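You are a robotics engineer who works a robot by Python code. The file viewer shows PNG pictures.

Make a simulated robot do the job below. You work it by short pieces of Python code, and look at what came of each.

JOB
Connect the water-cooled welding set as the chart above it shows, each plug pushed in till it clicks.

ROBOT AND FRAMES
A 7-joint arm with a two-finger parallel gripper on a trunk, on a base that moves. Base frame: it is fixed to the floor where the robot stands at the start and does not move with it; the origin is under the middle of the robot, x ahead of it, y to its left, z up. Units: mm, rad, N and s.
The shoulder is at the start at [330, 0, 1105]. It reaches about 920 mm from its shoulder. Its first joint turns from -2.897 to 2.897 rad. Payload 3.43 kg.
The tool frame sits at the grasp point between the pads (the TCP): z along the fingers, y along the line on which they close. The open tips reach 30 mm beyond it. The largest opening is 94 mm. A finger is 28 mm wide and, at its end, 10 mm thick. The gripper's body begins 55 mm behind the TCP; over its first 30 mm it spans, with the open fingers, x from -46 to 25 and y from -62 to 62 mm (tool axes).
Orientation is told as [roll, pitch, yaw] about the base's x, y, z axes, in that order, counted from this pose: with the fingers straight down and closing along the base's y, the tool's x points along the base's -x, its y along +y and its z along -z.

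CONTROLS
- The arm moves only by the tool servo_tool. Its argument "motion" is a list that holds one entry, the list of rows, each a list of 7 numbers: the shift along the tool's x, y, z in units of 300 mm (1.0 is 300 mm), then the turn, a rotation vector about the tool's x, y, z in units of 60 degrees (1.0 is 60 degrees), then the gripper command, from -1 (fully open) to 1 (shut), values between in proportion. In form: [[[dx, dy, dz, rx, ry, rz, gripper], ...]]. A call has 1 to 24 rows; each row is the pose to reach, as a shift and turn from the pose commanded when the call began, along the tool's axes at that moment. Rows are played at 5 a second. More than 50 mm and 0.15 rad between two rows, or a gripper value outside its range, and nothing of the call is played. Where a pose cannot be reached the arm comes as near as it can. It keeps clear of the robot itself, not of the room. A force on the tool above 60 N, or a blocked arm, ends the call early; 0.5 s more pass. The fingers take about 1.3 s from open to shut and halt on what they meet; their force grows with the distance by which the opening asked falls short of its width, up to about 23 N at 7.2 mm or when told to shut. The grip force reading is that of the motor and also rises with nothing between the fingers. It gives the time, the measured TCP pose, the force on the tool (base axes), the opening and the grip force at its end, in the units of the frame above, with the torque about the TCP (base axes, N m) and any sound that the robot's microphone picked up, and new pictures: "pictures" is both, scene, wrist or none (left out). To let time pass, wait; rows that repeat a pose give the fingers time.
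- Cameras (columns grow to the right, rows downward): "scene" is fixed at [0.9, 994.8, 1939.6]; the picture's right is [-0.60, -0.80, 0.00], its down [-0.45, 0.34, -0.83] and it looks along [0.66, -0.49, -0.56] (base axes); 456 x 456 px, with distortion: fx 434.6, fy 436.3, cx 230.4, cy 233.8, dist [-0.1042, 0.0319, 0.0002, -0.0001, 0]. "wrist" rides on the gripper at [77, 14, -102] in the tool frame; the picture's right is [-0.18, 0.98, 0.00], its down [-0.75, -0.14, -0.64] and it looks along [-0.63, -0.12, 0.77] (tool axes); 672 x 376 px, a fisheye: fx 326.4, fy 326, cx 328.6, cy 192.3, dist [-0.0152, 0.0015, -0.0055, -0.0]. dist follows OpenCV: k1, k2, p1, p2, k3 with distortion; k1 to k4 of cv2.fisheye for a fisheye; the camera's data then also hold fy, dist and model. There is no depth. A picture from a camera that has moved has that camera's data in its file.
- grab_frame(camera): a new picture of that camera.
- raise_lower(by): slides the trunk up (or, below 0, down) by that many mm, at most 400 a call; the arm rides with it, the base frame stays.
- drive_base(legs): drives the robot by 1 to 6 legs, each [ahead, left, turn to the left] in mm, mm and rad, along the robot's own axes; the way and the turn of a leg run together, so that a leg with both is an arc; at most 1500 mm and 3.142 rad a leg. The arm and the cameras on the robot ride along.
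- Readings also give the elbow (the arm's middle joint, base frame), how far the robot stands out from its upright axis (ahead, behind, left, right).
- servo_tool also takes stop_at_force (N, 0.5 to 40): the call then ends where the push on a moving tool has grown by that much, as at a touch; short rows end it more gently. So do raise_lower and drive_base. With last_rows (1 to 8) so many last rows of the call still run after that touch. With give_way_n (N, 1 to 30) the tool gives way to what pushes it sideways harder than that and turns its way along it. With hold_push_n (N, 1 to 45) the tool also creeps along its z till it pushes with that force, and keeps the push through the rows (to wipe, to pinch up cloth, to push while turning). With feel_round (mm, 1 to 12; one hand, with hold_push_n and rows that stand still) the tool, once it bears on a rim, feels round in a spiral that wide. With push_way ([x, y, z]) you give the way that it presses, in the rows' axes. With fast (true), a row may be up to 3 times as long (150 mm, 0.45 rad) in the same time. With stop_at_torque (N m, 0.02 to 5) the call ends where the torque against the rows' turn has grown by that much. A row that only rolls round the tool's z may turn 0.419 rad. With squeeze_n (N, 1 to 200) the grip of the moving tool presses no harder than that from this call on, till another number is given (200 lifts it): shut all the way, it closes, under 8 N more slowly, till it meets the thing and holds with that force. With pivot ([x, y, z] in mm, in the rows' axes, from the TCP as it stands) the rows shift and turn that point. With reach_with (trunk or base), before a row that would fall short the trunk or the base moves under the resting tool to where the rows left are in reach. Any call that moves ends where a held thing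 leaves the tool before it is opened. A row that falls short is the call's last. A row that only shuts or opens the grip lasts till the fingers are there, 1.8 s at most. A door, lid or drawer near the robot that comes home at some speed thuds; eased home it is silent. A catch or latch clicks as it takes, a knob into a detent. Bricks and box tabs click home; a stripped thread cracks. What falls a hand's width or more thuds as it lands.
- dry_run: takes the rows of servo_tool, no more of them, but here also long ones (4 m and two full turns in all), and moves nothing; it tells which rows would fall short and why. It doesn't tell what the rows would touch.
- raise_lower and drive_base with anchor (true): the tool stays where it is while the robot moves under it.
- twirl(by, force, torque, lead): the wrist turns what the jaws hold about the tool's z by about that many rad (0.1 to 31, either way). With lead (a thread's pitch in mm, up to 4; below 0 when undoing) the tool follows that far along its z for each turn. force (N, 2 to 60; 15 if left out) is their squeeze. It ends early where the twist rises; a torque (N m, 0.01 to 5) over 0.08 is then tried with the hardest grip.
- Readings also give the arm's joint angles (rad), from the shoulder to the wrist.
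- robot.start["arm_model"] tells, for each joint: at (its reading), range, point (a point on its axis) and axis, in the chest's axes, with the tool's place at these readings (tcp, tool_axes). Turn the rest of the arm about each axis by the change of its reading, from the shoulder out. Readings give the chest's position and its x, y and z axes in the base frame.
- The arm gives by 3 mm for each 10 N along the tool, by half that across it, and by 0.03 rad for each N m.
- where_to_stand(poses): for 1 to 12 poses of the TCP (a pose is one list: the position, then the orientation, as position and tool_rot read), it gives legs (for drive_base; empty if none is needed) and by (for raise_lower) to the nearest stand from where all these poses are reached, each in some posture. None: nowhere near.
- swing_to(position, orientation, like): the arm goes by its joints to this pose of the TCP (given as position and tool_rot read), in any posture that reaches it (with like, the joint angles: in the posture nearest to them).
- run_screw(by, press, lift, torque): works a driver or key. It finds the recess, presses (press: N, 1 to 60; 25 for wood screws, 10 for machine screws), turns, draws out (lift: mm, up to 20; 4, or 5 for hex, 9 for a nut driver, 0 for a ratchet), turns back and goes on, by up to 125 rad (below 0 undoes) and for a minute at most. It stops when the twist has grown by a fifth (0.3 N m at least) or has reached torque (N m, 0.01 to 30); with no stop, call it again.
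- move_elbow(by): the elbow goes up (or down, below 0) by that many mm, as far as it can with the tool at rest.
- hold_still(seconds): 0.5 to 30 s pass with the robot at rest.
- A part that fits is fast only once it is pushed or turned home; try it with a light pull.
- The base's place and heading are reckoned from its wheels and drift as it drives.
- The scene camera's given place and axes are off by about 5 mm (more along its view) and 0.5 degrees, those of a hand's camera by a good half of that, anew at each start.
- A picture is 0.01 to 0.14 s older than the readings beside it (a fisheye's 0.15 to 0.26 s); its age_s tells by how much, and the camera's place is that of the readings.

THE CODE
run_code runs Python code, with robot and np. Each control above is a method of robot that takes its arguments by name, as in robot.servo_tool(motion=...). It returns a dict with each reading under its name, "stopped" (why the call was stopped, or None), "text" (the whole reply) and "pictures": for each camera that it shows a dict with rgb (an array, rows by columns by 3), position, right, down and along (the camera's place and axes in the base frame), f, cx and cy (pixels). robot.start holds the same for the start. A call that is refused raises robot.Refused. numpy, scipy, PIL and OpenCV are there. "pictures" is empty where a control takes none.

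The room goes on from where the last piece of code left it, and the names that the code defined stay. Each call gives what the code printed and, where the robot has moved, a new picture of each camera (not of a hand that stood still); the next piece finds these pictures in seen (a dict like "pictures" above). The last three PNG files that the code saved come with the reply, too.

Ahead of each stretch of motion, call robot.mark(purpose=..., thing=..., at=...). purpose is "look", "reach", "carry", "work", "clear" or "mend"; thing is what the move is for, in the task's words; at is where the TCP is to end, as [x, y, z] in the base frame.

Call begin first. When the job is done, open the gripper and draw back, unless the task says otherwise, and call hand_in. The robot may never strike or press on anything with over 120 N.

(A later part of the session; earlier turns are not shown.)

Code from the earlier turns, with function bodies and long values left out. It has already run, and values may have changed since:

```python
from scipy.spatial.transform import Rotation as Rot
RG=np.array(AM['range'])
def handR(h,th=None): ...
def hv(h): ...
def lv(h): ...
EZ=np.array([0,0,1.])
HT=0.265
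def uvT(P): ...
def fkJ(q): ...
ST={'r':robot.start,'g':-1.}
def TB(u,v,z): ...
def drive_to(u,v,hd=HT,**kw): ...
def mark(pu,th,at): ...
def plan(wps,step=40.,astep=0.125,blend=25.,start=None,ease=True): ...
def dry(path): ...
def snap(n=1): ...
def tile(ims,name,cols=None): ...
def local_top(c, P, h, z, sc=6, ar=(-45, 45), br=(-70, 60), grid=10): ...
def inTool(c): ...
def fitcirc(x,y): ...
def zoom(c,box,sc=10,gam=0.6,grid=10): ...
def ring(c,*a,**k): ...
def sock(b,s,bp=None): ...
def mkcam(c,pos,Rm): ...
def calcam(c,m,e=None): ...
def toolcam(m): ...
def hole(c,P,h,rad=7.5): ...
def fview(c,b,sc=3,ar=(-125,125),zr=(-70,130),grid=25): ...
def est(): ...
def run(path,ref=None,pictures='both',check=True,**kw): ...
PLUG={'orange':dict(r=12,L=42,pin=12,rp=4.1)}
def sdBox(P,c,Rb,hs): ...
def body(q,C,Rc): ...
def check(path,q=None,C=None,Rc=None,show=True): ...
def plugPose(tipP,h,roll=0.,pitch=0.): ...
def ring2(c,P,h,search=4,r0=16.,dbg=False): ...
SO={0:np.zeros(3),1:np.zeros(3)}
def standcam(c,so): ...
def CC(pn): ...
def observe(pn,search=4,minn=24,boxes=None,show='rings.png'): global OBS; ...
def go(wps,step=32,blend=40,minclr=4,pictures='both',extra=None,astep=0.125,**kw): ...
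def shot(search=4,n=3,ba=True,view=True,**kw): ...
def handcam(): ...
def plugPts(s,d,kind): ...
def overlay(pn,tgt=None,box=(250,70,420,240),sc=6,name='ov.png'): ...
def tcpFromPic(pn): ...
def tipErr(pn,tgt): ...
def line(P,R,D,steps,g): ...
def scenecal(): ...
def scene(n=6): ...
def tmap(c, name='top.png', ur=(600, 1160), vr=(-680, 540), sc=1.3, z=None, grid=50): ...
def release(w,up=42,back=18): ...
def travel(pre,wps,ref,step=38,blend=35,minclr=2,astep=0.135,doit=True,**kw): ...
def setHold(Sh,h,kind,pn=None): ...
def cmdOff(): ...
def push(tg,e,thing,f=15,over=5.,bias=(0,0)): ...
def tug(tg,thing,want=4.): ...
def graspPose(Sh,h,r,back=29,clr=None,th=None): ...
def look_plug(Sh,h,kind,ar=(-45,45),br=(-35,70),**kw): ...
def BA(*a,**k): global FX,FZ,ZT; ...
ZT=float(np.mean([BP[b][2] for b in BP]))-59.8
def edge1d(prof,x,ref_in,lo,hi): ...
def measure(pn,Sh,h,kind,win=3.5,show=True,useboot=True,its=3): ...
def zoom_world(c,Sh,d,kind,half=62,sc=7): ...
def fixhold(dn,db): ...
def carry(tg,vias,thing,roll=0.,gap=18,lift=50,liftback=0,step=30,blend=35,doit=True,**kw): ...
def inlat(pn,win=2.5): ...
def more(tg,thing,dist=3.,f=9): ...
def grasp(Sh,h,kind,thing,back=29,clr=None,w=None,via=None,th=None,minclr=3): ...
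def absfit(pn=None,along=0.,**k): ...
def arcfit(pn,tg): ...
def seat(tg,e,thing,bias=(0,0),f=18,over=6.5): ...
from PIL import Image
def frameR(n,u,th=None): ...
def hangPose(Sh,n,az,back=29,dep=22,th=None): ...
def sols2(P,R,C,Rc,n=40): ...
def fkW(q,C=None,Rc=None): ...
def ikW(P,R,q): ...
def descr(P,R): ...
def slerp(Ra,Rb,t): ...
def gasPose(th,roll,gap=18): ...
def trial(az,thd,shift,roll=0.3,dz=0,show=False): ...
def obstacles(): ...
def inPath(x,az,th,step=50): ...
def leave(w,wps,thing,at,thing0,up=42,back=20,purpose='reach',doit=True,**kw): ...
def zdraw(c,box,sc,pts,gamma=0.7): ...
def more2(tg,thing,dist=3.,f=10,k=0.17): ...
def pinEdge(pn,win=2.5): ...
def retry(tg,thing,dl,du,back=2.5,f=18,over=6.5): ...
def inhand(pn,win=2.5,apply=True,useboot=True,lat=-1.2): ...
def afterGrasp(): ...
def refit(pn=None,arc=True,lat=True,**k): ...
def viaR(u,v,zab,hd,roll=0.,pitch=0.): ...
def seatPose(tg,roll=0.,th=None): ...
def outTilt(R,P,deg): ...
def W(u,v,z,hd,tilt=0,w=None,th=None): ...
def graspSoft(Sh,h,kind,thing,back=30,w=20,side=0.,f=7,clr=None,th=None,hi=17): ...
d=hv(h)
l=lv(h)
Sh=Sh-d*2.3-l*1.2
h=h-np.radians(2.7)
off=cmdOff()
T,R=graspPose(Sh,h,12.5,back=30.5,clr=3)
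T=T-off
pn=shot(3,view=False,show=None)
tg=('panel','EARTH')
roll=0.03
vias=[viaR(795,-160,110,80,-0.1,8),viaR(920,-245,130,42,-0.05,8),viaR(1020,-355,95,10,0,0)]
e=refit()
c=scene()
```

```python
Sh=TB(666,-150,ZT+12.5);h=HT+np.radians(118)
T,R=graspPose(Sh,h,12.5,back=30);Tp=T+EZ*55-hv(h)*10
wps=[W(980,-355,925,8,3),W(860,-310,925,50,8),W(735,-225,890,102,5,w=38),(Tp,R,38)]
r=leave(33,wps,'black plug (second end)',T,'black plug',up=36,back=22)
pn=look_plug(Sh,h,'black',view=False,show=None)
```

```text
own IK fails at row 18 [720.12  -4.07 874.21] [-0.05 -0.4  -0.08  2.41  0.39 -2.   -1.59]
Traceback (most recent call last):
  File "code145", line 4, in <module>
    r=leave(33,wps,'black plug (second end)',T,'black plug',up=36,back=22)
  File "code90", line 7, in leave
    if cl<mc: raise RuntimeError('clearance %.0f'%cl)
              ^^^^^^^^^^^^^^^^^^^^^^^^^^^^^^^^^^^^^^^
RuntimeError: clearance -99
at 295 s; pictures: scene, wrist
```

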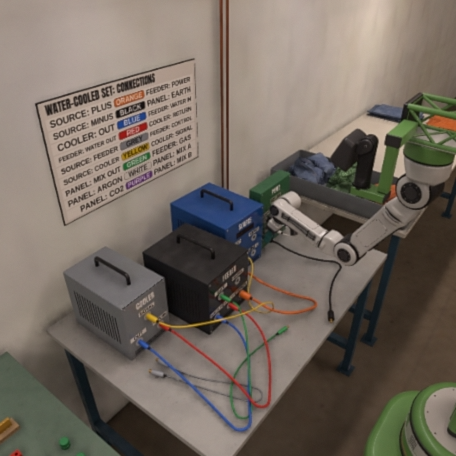

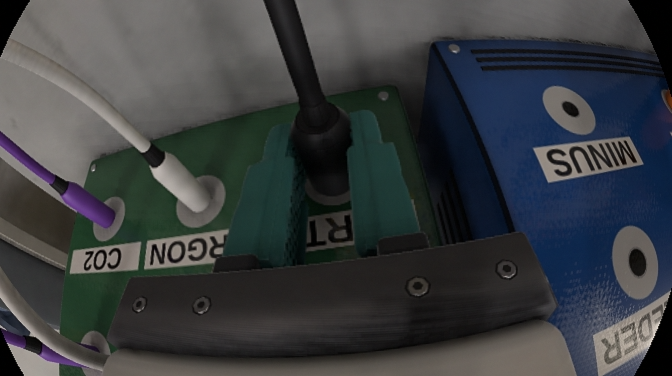

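```python
Tp=T+EZ*46-hv(h)*10;Rp=outTilt(R,Tp,5)
wps=[W(980,-355,925,8,3),W(860,-310,920,50,9),W(735,-225,880,102,9,w=38),(Tp,Rp,38)]
r=leave(33,wps,'black plug (second end)',T,'black plug',up=36,back=22)
pn=look_plug(Sh,h,'black',view=False,show=None)
```

```text
rows 20 end q [-0.13 -0.49 -0.12  2.4   0.35 -1.91 -1.71] margin 0.10 (j6 row 19) elbow [ 430. -173. 1000.] 
   {'fore': '32 source @0', 'wrist': '30 source @0', 'hand': '30 panel @0', 'rail': '7 source @0'}
t=296.4 pos=[1112.8, -88.2, 902.0] rot=[0.021, -0.395, 0.289] F=[0.5, 0.2, -0.6] T=[-0.02, 0.03, 0.0] w=32.5 gf=0.1 stop=None
   q=[0.159, 0.319, -0.035, 1.644, 0.082, -1.573, -0.12] elbow=[714.5, -102.0, 1005.1] chest=[561.6, -120.3, 1345.3] {"joints allow a turn about the tool's z of": [3.316, -2.967]}
t=300.3 pos=[714.1, -0.5, 858.2] rot=[-0.101, -0.372, 2.358] F=[-0.8, -0.1, -0.1] T=[-0.01, -0.02, -0.03] w=37.6 gf=0.0 stop=None
   q=[-0.124, -0.485, -0.115, 2.393, 0.349, -1.892, -1.717] elbow=[431.6, -171.8, 998.1] chest=[561.2, -120.4, 1344.7] {"joints allow a turn about the tool's z of": [6.283, -2.443]}
W69
cam right -19.1 back 148.8 up 127.2
at 300 s; pictures: scene, wrist, pl.png
```

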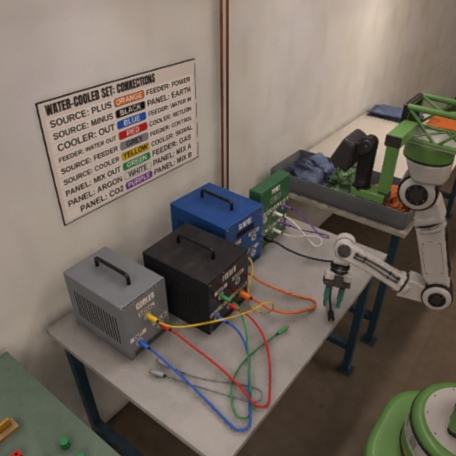

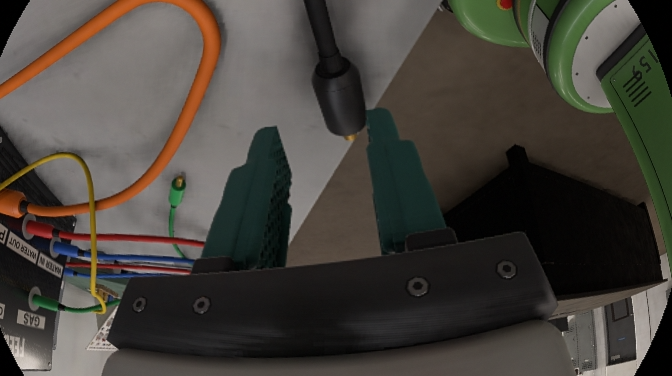

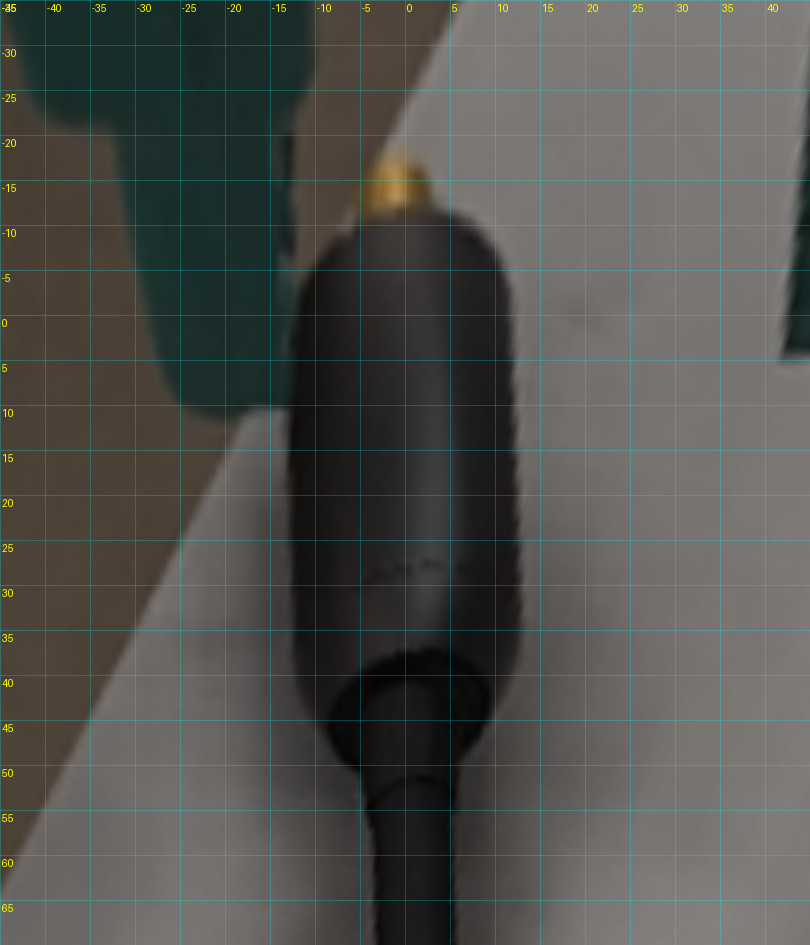

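```python
Sh,h=measure(pn,Sh-hv(h)*2.6+lv(h)*0.7,h+np.radians(1.2),'black',win=1.6,show=False)
r=grasp(Sh,h,'black','black plug (second end)',back=30,w=35,via=[EZ*26])
tg=('source','MINUS');roll=0.0
vias=[viaR(775,-165,95,95,-0.12,8),viaR(905,-225,115,48,-0.05,8),viaR(1005,-252,85,10,0,0)]
carry(tg,vias,'black plug (second end)',roll,lift=25,doit=False)
```

```text
width 24.76 nose 0.3 boot -0.3 pin 0.6; at u,v [ 666.54 -152.71] heading 119.9
true-cmd [ 3.69 -0.63 -3.14]
rows 5 end q [-0.15 -0.46 -0.14  2.25  0.33 -1.87 -1.71] margin 0.08 (j6 row 1) elbow [ 439. -171.  996.] 
   {}
t=302.2 pos=[705.3, 7.7, 815.8] rot=[-0.008, -0.377, 2.352] F=[-0.9, 0.3, 0.1] T=[0.02, -0.01, 0.03] w=23.7 gf=23.4 stop=None
   q=[-0.157, -0.457, -0.136, 2.241, 0.323, -1.85, -1.71] elbow=[442.1, -173.8, 994.4] chest=[561.3, -120.4, 1344.7] {"joints allow a turn about the tool's z of": [6.283, -2.443]}
W70
in-hand [-19.73   1.59  28.3 ] [-0.93  0.    0.37]
in-hand: nose -1.02 boot -0.95
in-hand: nose -0.31 boot -0.01
shoulder 28.1 ahead of TCP; fingertips 24.1
rows 21 end q [ 0.05  0.3  -0.25  1.53 -0.02 -1.45  0.26] margin 0.06 (j6 row 1) elbow [ 698.  -79. 1000.] 
   {'wrist': '59 source @20', 'hand': '26 source @20', 'rail': '10 source @20'}
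every row is in reach
at 302 s; pictures: scene, wrist, ov.png
```

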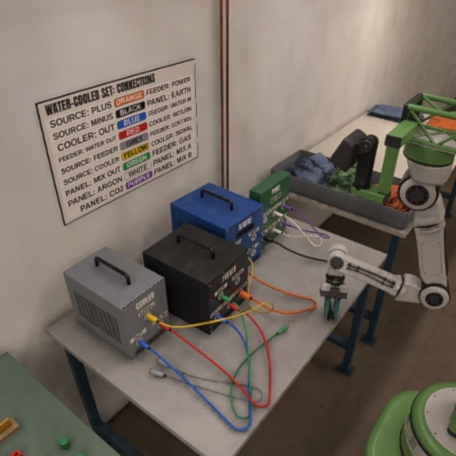

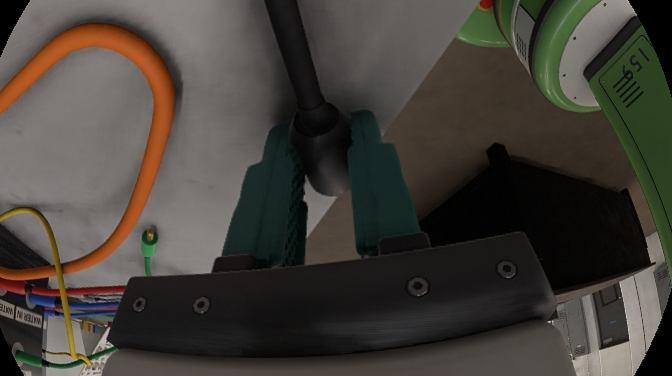

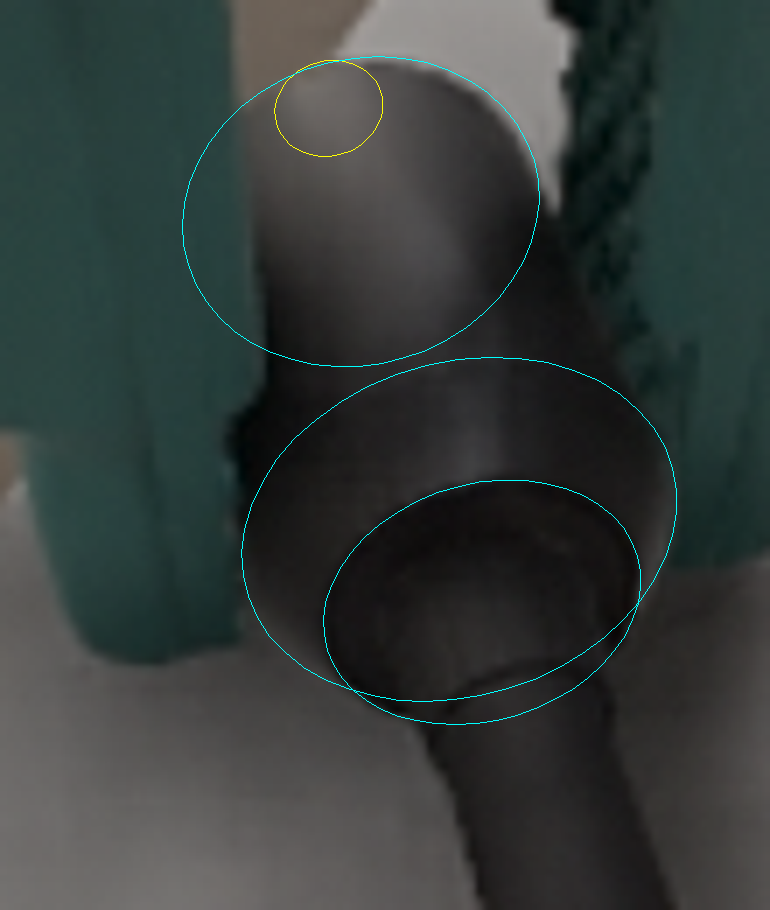

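```python
H=ST['hold'];d_=H['d'];u_=np.cross(d_,[0,1.,0]);print(H['s']@d_,H['s']@u_)
H['s']=d_*31.0+u_*(-20.9);a=inhand(ST['pn'])-np.array([-0.26,0.12]);H['s']=H['s']+d_*a.mean()*0.75;fixhold(a.mean()*0.35,a.mean()*0.35);ST['ih0']=inhand(ST['pn']);print(H['s']@d_,H['s']@u_)
e=carry(tg,vias,'black plug (second end)',roll,lift=25,step=28)
e=refit()
```

```text
28.065733483210828 -19.333253415610972
in-hand: nose -0.21 boot -0.76
in-hand: nose +0.09 boot -0.37
30.686106377345137 -21.046483690572266
rows 21 end q [ 0.05  0.21 -0.25  1.66 -0.04 -1.49  0.25] margin 0.06 (j6 row 2) elbow [668. -86. 989.] 
   {'hand': '59 source @20', 'rail': '43 source @20'}
t=306.8 pos=[1065.0, 25.1, 861.6] rot=[-0.004, -0.389, 0.226] F=[0.3, 0.1, -0.7] T=[-0.02, -0.06, 0.04] w=23.7 gf=22.7 stop=None
   q=[0.021, 0.211, -0.213, 1.649, -0.054, -1.478, 0.244] elbow=[669.2, -83.0, 987.4] chest=[562.3, -119.0, 1344.6] {"joints allow a turn about the tool's z of": [2.793, -3.316]}
   source MINUS off [ 0.  -0.6] r 15.94 n 25 rms 0.07
cost 100.3 mount [ 0.83 -0.77  3.84] [0.04 0.23 0.17] sd [0.17 0.73 0.45] finger [ 12.98 -13.78  28.01   1.03  -0.96] last stand [ 1.34  1.47 -0.14]
   cooler [980.05 605.64 841.77   0.29  50.03   0.    79.64] 16.52 deg sd [0.74 0.52 0.87] 0.18
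   feeder [929.39 308.72 841.83   0.3   74.82  50.14  79.74] 17.37 deg sd [0.43 0.36 0.84] 0.08
   source [1108.16   98.53  841.45    0.23   60.2    60.17   79.83] 12.99 deg sd [0.39 0.37 0.86] 0.24
   panel [1201.51 -143.55  841.55    0.28   74.95   74.99   89.8 ] 15.94 deg sd [0.32 0.27 0.86] 0.07
   [] {'W68': [-0.17, -0.16, -0.56, -0.02, 0.02, 0.01], 'W71': [0.17, 0.03, 0.36, 0.0, -0.01, 0.0]}
W71
in-hand: nose -0.06 boot -0.44
slip since grasp [-0.15 -0.07]
tip (along,left,up) [-14.32  -1.89   0.05] axis err yaw -0.05 pitch 0.65 deg
in-hand: nose -0.06 boot -0.44
in-hand: nose -0.03 boot -0.39
tip (along,left,up) [-14.37  -1.89  -0.11] axis err yaw -0.06 pitch 0.51 deg
arc: ring seen right -0.00 up -0.10 (n 61, -22..100 deg, rms 0.07)
-> e [-14.37  -1.89  -0.01]
at 307 s; pictures: scene, wrist, w.png, ov.png
```

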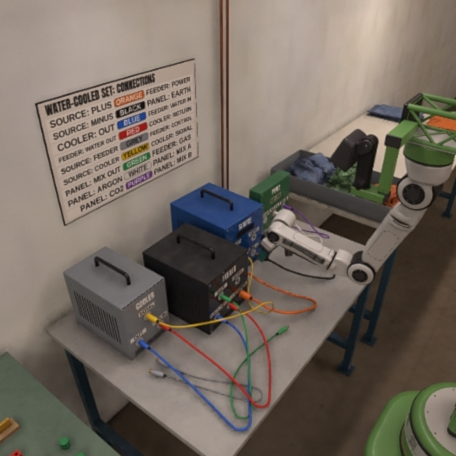

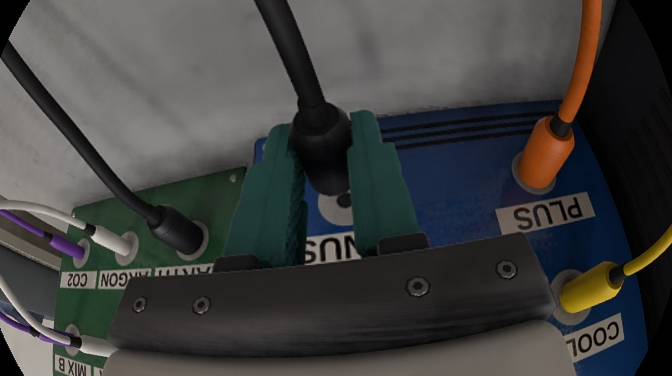

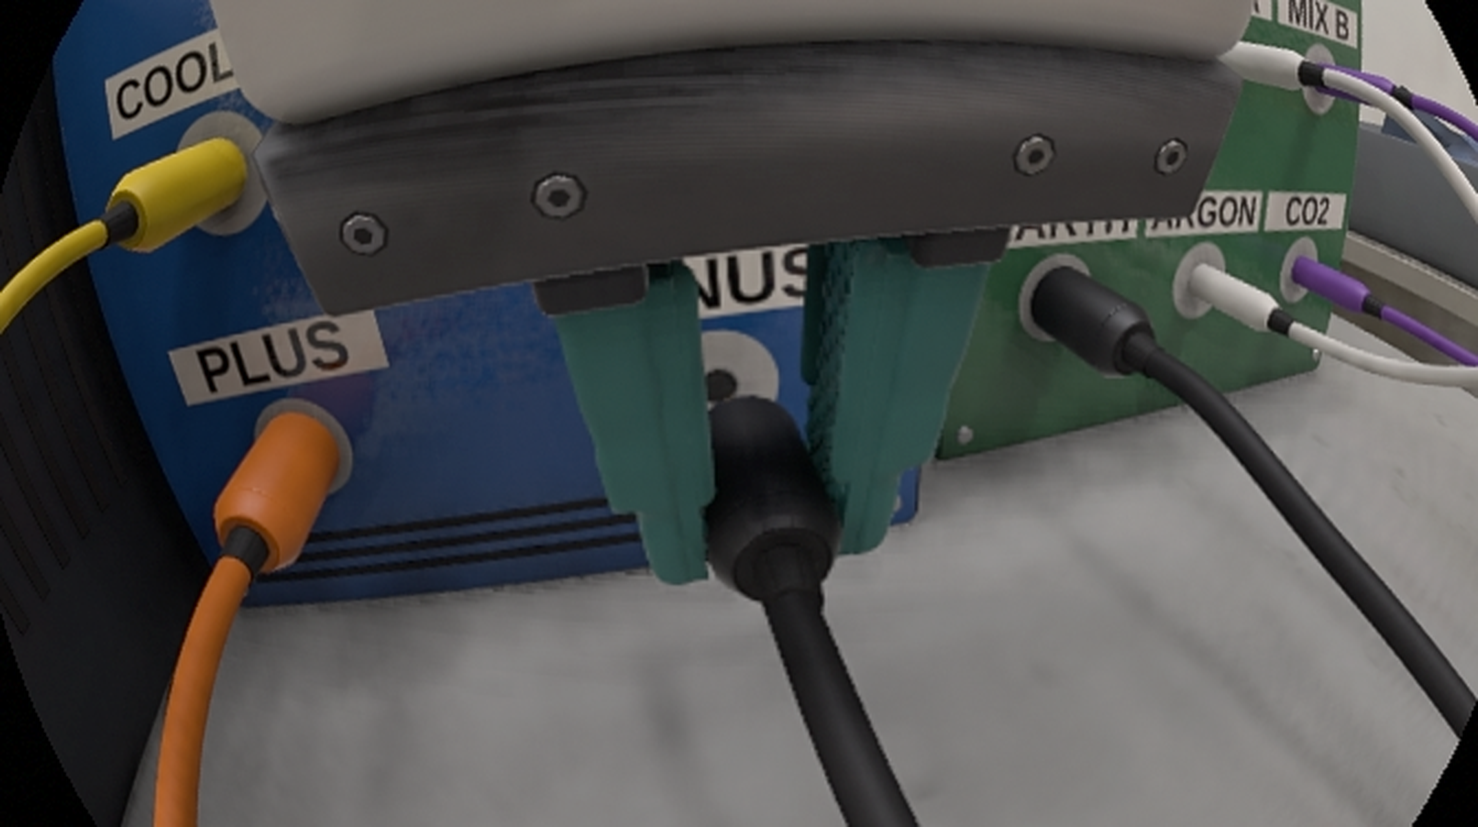

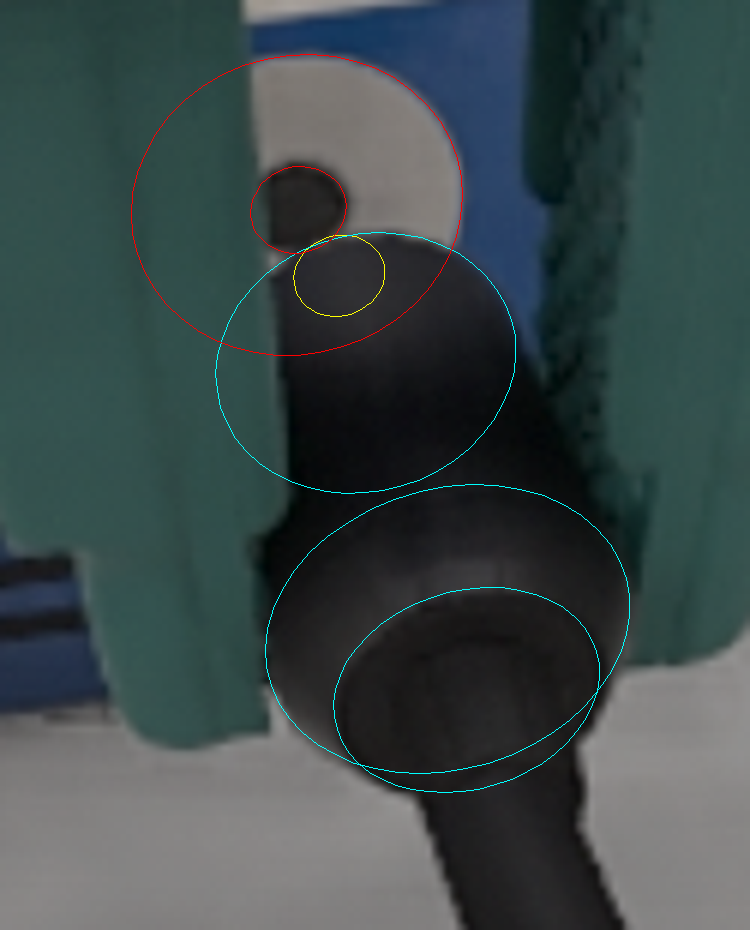

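```python
F=seat(tg,e,'black plug')
c=scene();tmap(c,'top.png',ur=(600,1160),vr=(-560,540),sc=1.3)
Image.fromarray(c['rgb'].astype(np.uint8)).crop((130,240,350,450)).resize((1210,1155),Image.BICUBIC).save('crop.png')
```

```text
t=309.9 pos=[1093.9, 32.7, 861.5] rot=[-0.007, -0.378, 0.229] F=[-8.9, -2.4, -0.1] T=[-0.06, 0.15, 0.05] w=23.6 gf=23.4 stop=None
   q=[0.017, 0.302, -0.213, 1.527, -0.033, -1.456, 0.248] elbow=[700.7, -75.3, 999.6] chest=[562.0, -119.1, 1344.7] {"joints allow a turn about the tool's z of": [2.967, -4.887], 'heard': 'snap'}
depth 16.5 of 15.0; force along -9.2 left -0.3 up -0.1; heard snap
t=310.4 pos=[1093.7, 32.6, 861.3] rot=[-0.003, -0.385, 0.229] F=[3.1, -0.3, -2.4] T=[-0.03, 0.06, 0.04] w=23.6 gf=23.6 stop=None
   q=[0.017, 0.295, -0.213, 1.534, -0.035, -1.449, 0.246] elbow=[698.7, -75.5, 1000.1] chest=[562.7, -119.0, 1344.5] {"joints allow a turn about the tool's z of": [2.793, -4.887]}
pull: force along socket 3.0 N, moved -0.2 of 4.6 None
at 310 s; pictures: scene, wrist, top.png, crop.png
```

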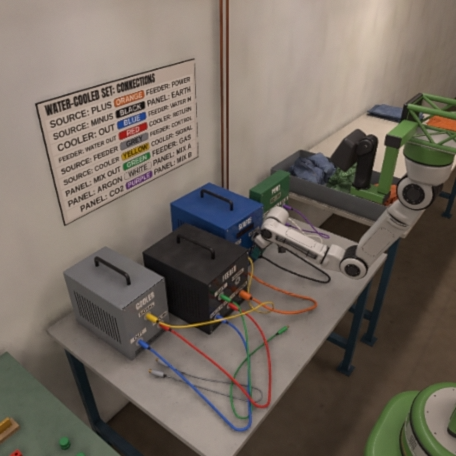

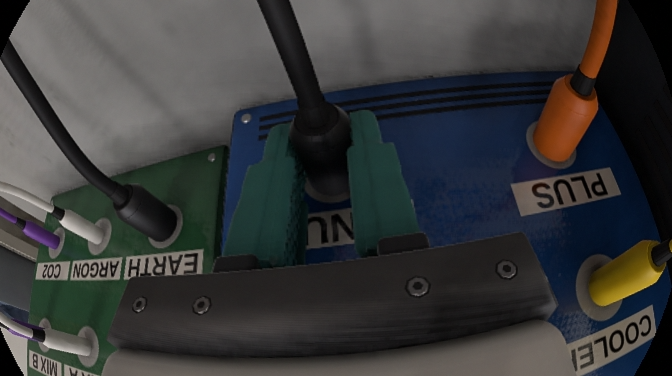

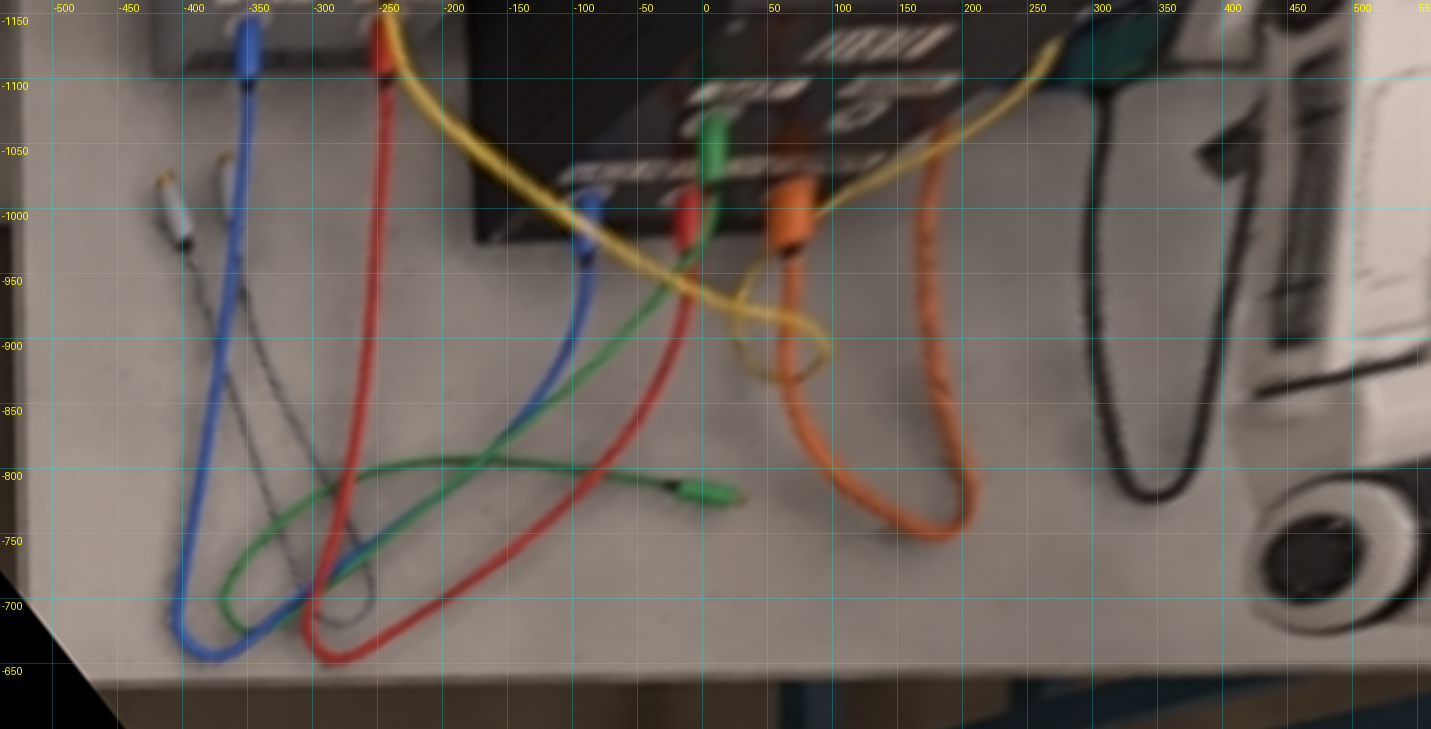

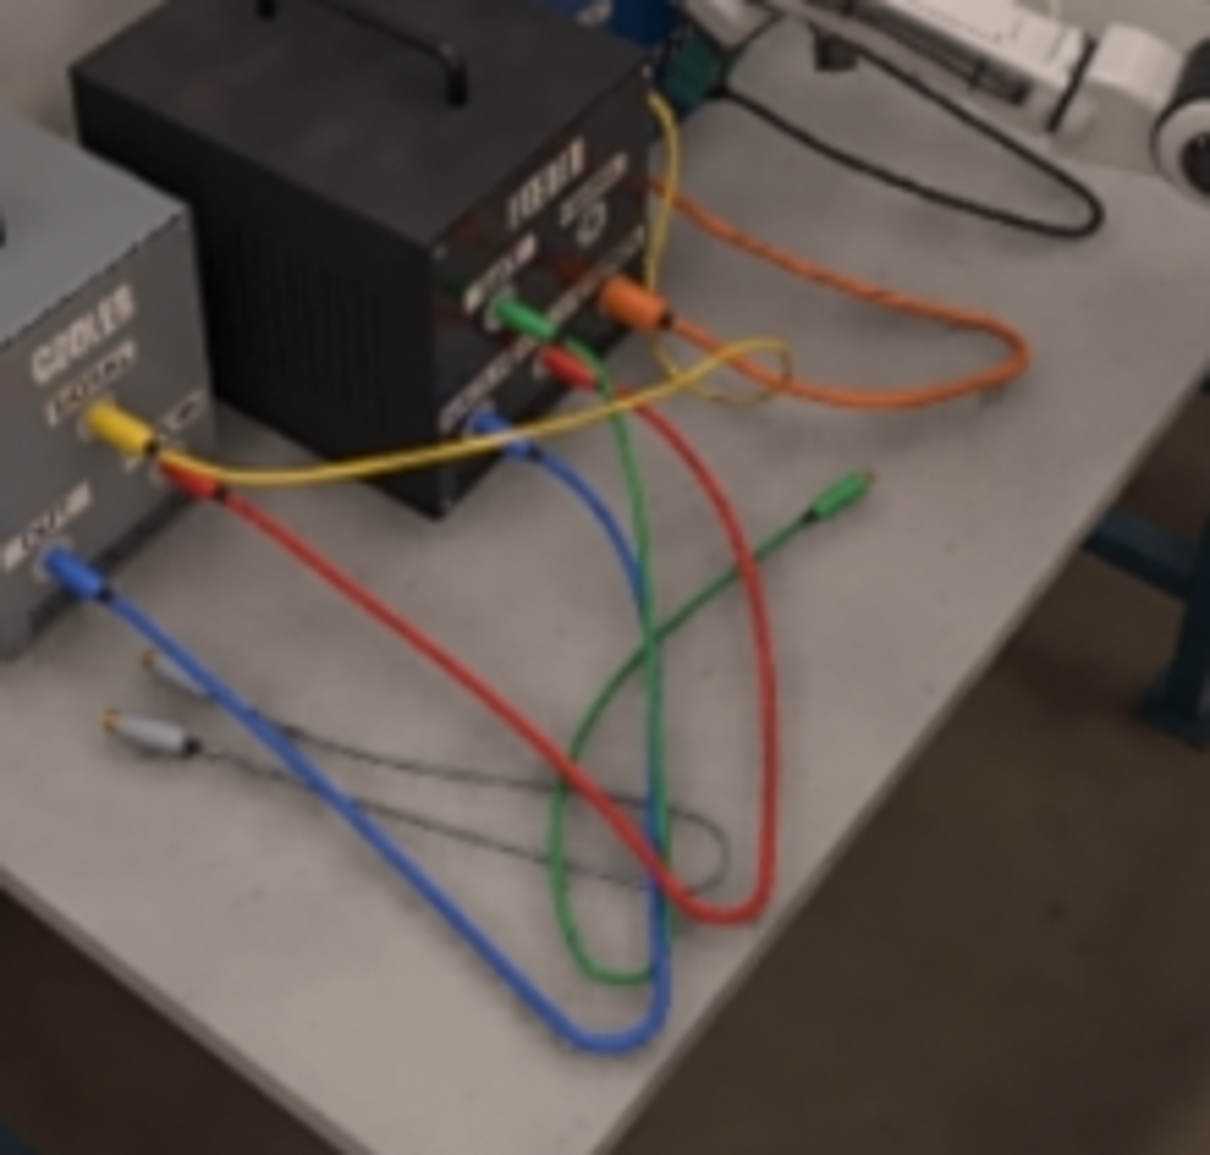

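```python
PLUG['green']=dict(PLUG['white'])
Sh=TB(779,-26,ZT+6.9);h=HT+np.radians(-99)
T,R=graspPose(Sh,h,6.9,back=30);Tp=T+EZ*50-hv(h)*8
wps=[W(950,-225,925,-15,4),W(840,-130,920,-55,10),W(785,-25,890,-92,4,w=26),(Tp,R,26)]
r=leave(33,wps,'green plug (second end)',T,'black plug',up=36,back=22)
pn=look_plug(Sh,h,'green',show=None)
```

```text
own IK fails at row 11 [817.66 123.74 909.92] [-0.29 -0.06 -0.52  2.05 -0.5  -1.93  1.71]
Traceback (most recent call last):
  File "code150", line 5, in <module>
    r=leave(33,wps,'green plug (second end)',T,'black plug',up=36,back=22)
  File "code90", line 7, in leave
    if cl<mc: raise RuntimeError('clearance %.0f'%cl)
              ^^^^^^^^^^^^^^^^^^^^^^^^^^^^^^^^^^^^^^^
RuntimeError: clearance -99
at 310 s; pictures: scene, wrist
```

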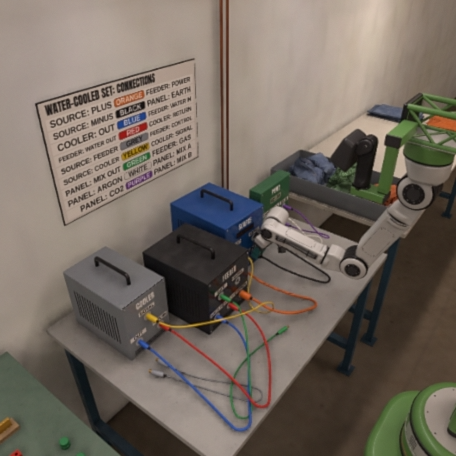

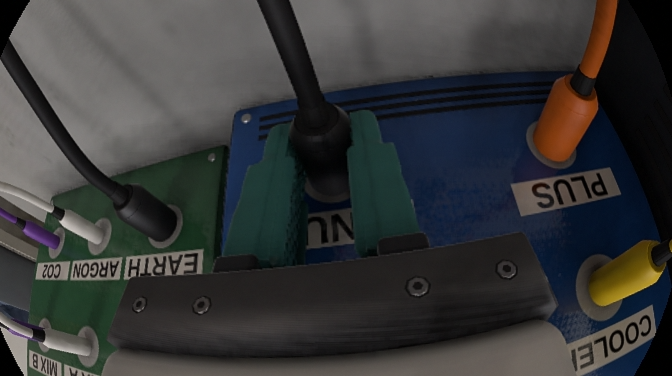

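```python
def ik(P,R,q0,it=60):
    q=q0.copy()
    for i in range(it):
        p_,R_,J,pts=fkJ(q);e=np.r_[(P-p_)/300,Rot.from_matrix(R@R_.T).as_rotvec()]
        if np.abs(e).max()<1e-3: return q,pts
        w=np.ones(7)
        for k in range(3):
            Jw=J*w;dq=w*(Jw.T@np.linalg.solve(Jw@Jw.T+1e-3*np.eye(6),e));dq=dq*min(1,0.4/np.abs(dq).max())
            bad=((q+dq>RG[:,1]-0.02)&(dq>0))|((q+dq<RG[:,0]+0.02)&(dq<0))
            if not (bad&(w>0)).any(): break
            w[bad]=0
        q=np.clip(q+dq,RG[:,0],RG[:,1])
    return None,None
p=leave(33,wps,'green plug (second end)',T,'black plug',up=36,back=22,doit=False)
r=ST['r'];C=np.array(r['chest position']);Rc=np.array(r['chest axes']).T
ref,pre,w1=release(33,36,22);ST['g']=1.0
for sh in (120,200):
    p0=plan([w1,W(930,-255,935,-20,4),W(830,-200+200-sh-60,935,-50,10)],start=ref);q,_,_=check(p0)
    D=lv(HT)*sh;p1=plan([W(785,-15,890,-92,4),(Tp,R,None),(T,R,None)],start=(p0[-1][0]+D,p0[-1][1]));check(p1,q=q,C=C+D)
```

```text
rows 17 end q [ 1.36 -0.52 -1.95  1.49 -0.78 -1.94  2.26] margin 0.02 (j6 row 13) elbow [ 500.   72. 1030.] 
   {'wrist': '61 source @0', 'hand': '27 source @0', 'rail': '12 source @0'}
every row is in reach
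rows 10 end q [-0.19 -0.18 -0.45  2.21 -0.55 -1.81  1.35] margin 0.19 (j6 row 9) elbow [ 524. -121.  974.] 
   {'hand': '37 source @0', 'rail': '21 source @0'}
rows 10 end q [ 1.01 -0.33 -1.49  1.68 -0.65 -1.87  2.13] margin 0.02 (j6 row 4) elbow [469. 102. 992.] 
   {}
rows 10 end q [-0.08 -0.26 -0.32  2.28 -0.52 -1.72  1.13] margin 0.28 (j4 row 9) elbow [ 500. -130.  977.] 
   {'hand': '37 source @0', 'rail': '21 source @0'}
rows 10 end q [ 0.78 -0.3  -1.12  1.81 -0.62 -1.83  1.98] margin 0.03 (j6 row 7) elbow [444. 148. 985.] 
   {}
at 310 s; pictures: scene, wrist
```

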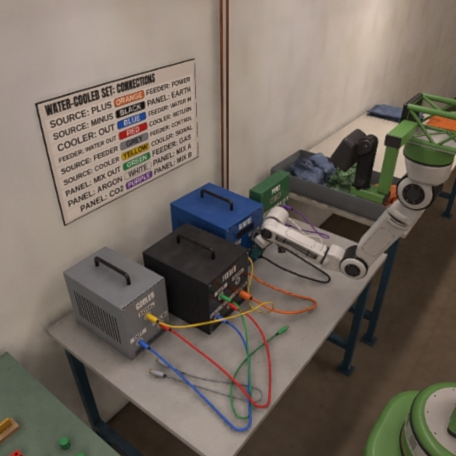

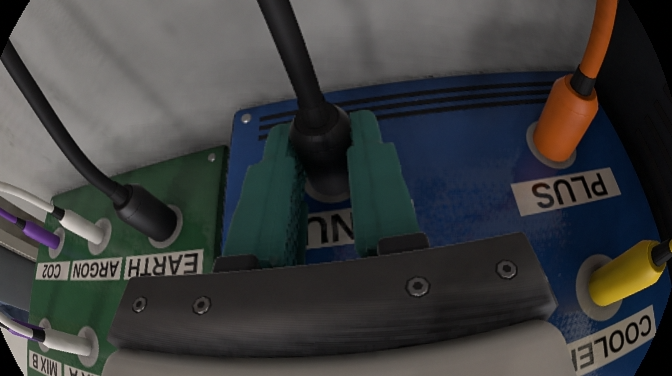

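```python
D=lv(HT)*240
ref,pre,w1=release(33,36,22)
Rp=Rot.from_rotvec(-lv(HT+np.radians(10))*np.radians(7)).as_matrix()@R
Pd=Tp+EZ*35-D
path=pre+plan([w1,W(930,-250,925,-25,5),(Pd+hv(HT)*50+EZ*8,slerp(handR(HT-np.radians(25)),Rp,0.8),26),(Pd,Rp,26)],step=38,astep=0.135,blend=30,start=ref)
q,cl,mg=check(path);print(dry(path))
p1=plan([(Tp,Rp,None),(T,R,None)],start=(Pd+D,Rp));check(p1,q=q,C=C+D)
```

```text
rows 16 end q [ 0.51 -0.26 -0.91  2.12 -0.61 -1.98  1.91] margin 0.02 (j6 row 13) elbow [500. -74. 980.] 
   {'wrist': '61 source @0', 'hand': '27 source @0', 'rail': '12 source @0'}
every row is in reach
rows 4 end q [ 0.54 -0.25 -0.85  1.86 -0.55 -1.84  1.95] margin 0.08 (j6 row 0) elbow [440. 157. 979.] 
   {}
at 310 s; pictures: scene, wrist
```

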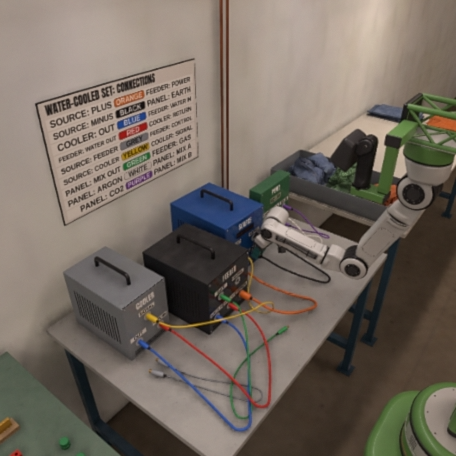

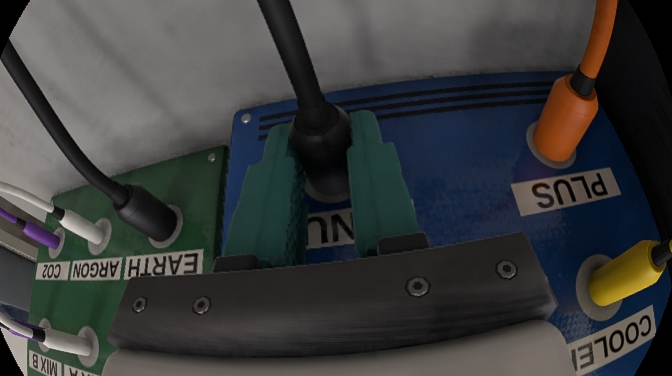

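```python
Rd=Rot.from_rotvec(-lv(HT+np.radians(10))*np.radians(12)).as_matrix()@R
path=pre+plan([w1,W(930,-250,925,-25,6),(Pd+hv(HT)*50+EZ*8,slerp(handR(HT-np.radians(25)),Rd,0.8),26),(Pd,Rd,26)],step=38,astep=0.135,blend=30,start=ref)
check(path)
mark('clear','black plug',path[2][0]);r=run(path[:3],ref,pictures=None)
mark('reach','green plug (second end)',T);r=run(path[3:],ST['cmd'],pictures=None)
x,y,hd=ST['r']['robot x, y, heading'];u0,v0=uvT(np.array([x,y,0]))
r=drive_to(u0,v0+240,hd=hd)
ST['cmd']=None;ST['stand']+=1;SO[ST['stand']]=np.zeros(3)
r=go([(Tp,Rp,26)],step=24,blend=0)
pn=shot(8);z=ZT+6.9;tile([local_top(CC(pn),Sh,h,z,9,(-45,45),(-35,70),5)],'pl.png');d_=CC(pn)['position']-np.r_[Sh[:2],z];print('cam right %.1f back %.1f up %.1f'%(-d_@lv(h),-d_@hv(h),d_[2]))
```

```text
rows 16 end q [-0.1  -0.23 -0.42  2.18 -0.5  -1.97  2.09] margin 0.04 (j6 row 15) elbow [ 508. -124.  976.] 
   {'wrist': '61 source @0', 'hand': '27 source @0', 'rail': '12 source @0'}
t=312.1 pos=[1055.8, 24.4, 902.2] rot=[0.001, -0.406, 0.161] F=[0.6, 0.6, 0.1] T=[0.02, -0.01, 0.02] w=32.6 gf=0.1 stop=None
   q=[0.0, 0.211, -0.208, 1.763, -0.086, -1.585, 0.312] elbow=[668.1, -81.9, 991.4] chest=[562.3, -119.0, 1344.6] {"joints allow a turn about the tool's z of": [2.793, -3.491]}
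t=315.2 pos=[818.8, -14.0, 896.1] rot=[0.218, -0.316, -1.54] F=[-0.6, -0.3, -0.5] T=[0.03, -0.02, -0.02] w=26.7 gf=0.1 stop=None
   q=[-0.044, -0.234, -0.463, 2.159, -0.522, -1.948, 2.087] elbow=[503.8, -122.7, 976.6] chest=[564.5, -119.9, 1345.3] {"joints allow a turn about the tool's z of": [1.047, -5.236]}
t=317.1 pos=[755.2, 221.7, 896.8] rot=[0.219, -0.315, -1.535] F=[0.7, 0.3, -0.1] T=[0.0, 0.0, 0.02] w=26.7 gf=0.2 stop=None
   q=[-0.044, -0.232, -0.463, 2.157, -0.52, -1.95, 2.087] elbow=[444.3, 112.4, 976.4] chest=[496.6, 114.0, 1345.6] 
[182.0, 25.6, 0.287] [652.0, 450.0, 323.0, 332.0]
rows 3 end q [-0.03 -0.22 -0.45  2.05 -0.47 -1.94  2.08] margin 0.06 (j6 row 0) elbow [447. 115. 976.] 
   {}
t=318.3 pos=[753.4, 215.9, 864.3] rot=[0.123, -0.339, -1.506] F=[0.4, 0.2, -0.5] T=[-0.03, -0.02, 0.0] w=26.7 gf=0.0 stop=None
   q=[-0.023, -0.22, -0.445, 2.058, -0.469, -1.943, 2.077] elbow=[445.7, 117.0, 977.5] chest=[496.8, 114.3, 1345.5] {"joints allow a turn about the tool's z of": [1.047, -5.236]}
   source FEEDER off [-2.1  0.1] r 15.81 n 68 rms 0.11
cost 100.2 mount [ 0.83 -0.77  3.84] [0.04 0.23 0.17] sd [0.17 0.73 0.45] finger [ 12.97 -13.78  28.01   1.03  -0.96] last stand [1.5  0.17 0.07]
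   cooler [981.15 605.83 841.77   0.29  50.03   0.    79.64] 16.59 deg sd [6.84 4.63 0.87] 0.44
   feeder [930.83 308.85 841.84   0.3   74.82  50.14  79.74] 17.43 deg sd [6.02 4.73 0.84] 0.41
   source [1109.84   98.86  841.45    0.23   60.2    60.17   79.83] 13.06 deg sd [5.85 4.45 0.85] 0.47
   panel [1203.47 -143.11  841.55    0.28   74.95   74.99   89.8 ] 16.00 deg sd [6.11 4.43 0.85] 0.41
   [] {'W71': [0.17, 0.04, 0.36, 0.0, -0.01, 0.0], 'W72': [-0.01, -0.0, -0.04, 0.0, 0.0, -0.0]}
W72
cam right -6.2 back 142.2 up 144.1
at 318 s; pictures: scene, wrist, w.png, rings.png, pl.png
```

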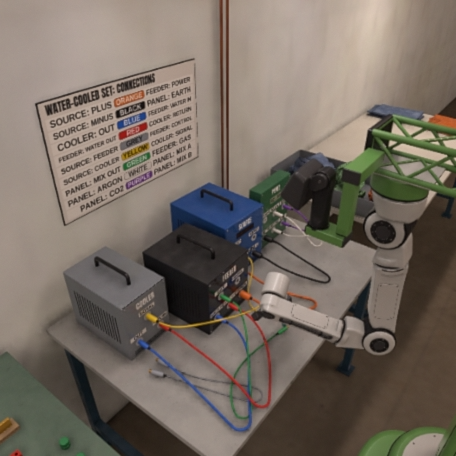

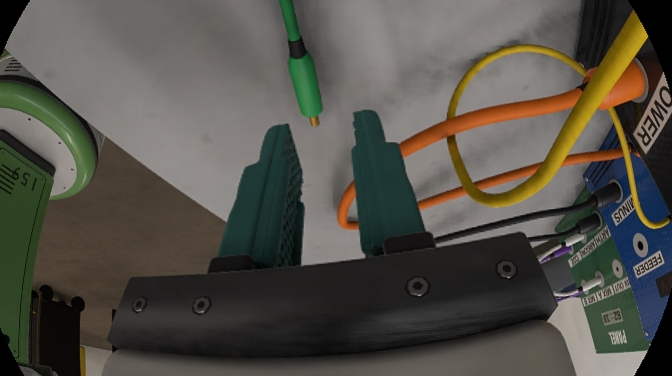

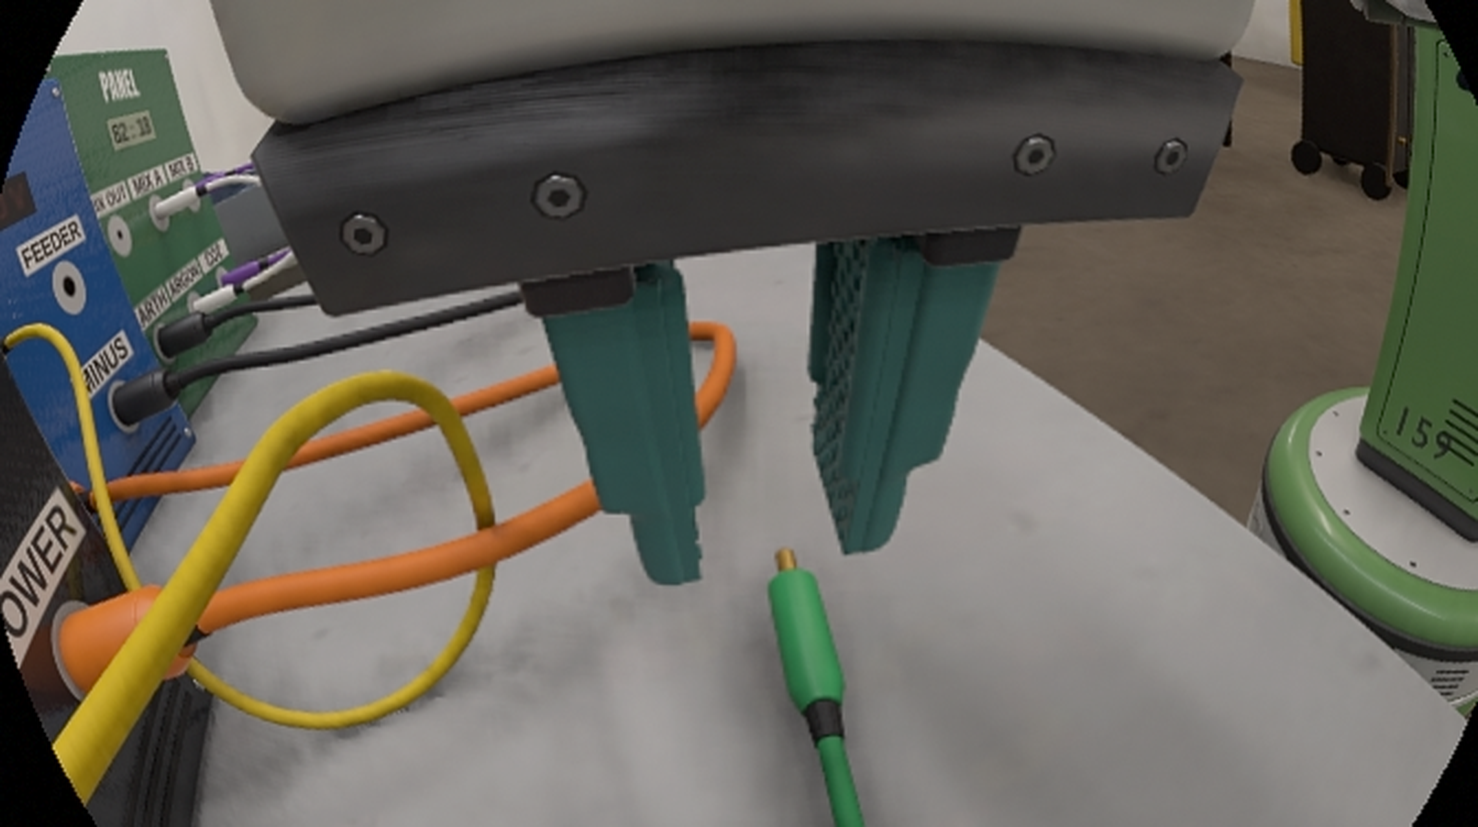

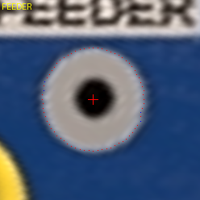

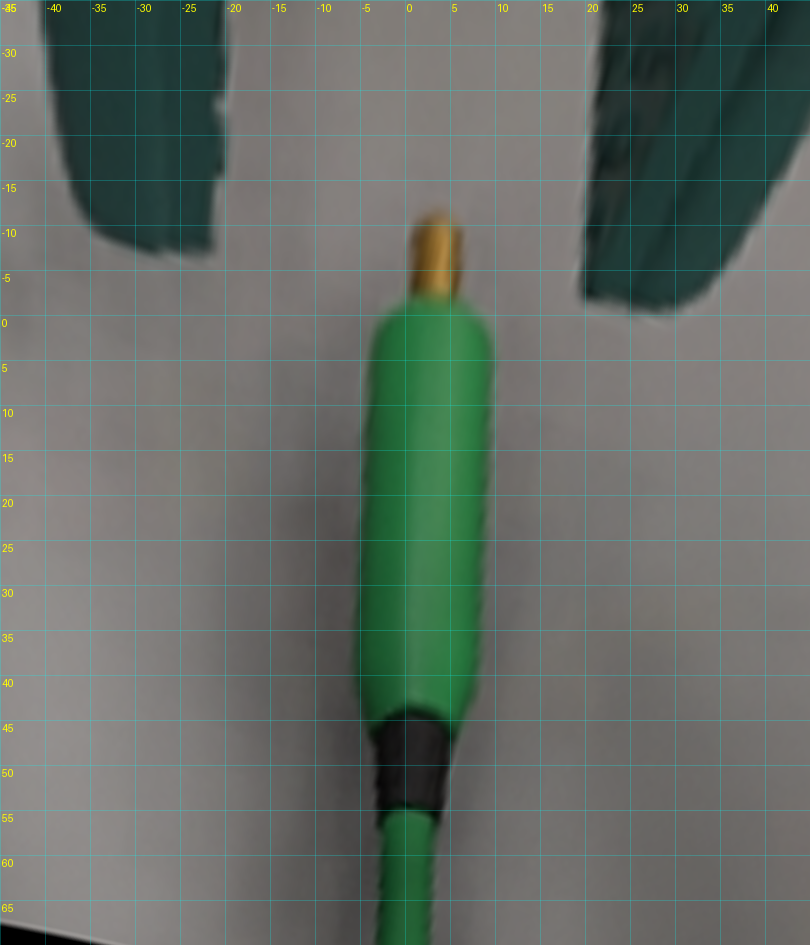

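```python
Sh,h=measure(pn,Sh-hv(h)*4.3-lv(h)*2.8,h-np.radians(2.8),'green',win=2.2,show=False)
r=grasp(Sh,h,'green','green plug (second end)',back=30,w=24,via=[EZ*22])
tg=('panel','MIX OUT');roll=0.0
vias=[viaR(780,-140,90,-88,0.15,5),viaR(850,-275,135,-62,0.1,10),viaR(965,-355,165,-25,0,8)]
carry(tg,vias,'green plug (second end)',roll,lift=25,doit=False)
```

```text
width 13.77 nose 0.1 boot -0.1 pin -0.4; at u,v [776.82 -21.33] heading -101.8
true-cmd [-1.09  0.18 -0.1 ]
rows 5 end q [ 0.2  -0.19 -0.6   1.86 -0.44 -1.91  2.09] margin 0.04 (j6 row 1) elbow [456. 132. 975.] 
   {}
t=320.0 pos=[753.3, 212.5, 813.6] rot=[0.003, -0.387, -1.518] F=[1.3, 0.1, 0.2] T=[0.01, 0.02, 0.03] w=12.5 gf=23.1 stop=None
   q=[0.003, -0.176, -0.442, 1.874, -0.403, -1.934, 2.138] elbow=[463.7, 120.9, 973.6] chest=[496.8, 114.3, 1345.5] {"joints allow a turn about the tool's z of": [0.873, -5.236]}
W73
in-hand [-18.53   0.91  35.03] [-0.93  0.    0.38]
in-hand: nose +1.11 boot +0.75
in-hand: nose +0.39 boot -0.21
shoulder 31.0 ahead of TCP; fingertips 24.2
rows 22 end q [ 0.43  0.8   0.21  1.03  0.06 -1.5  -0.59] margin 0.04 (j6 row 0) elbow [ 785.   62. 1115.] 
   {'fore': '67 panel @21', 'wrist': '65 panel @21', 'hand': '26 panel @21', 'rail': '6 source @21'}
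every row is in reach
at 320 s; pictures: scene, wrist, ov.png
```

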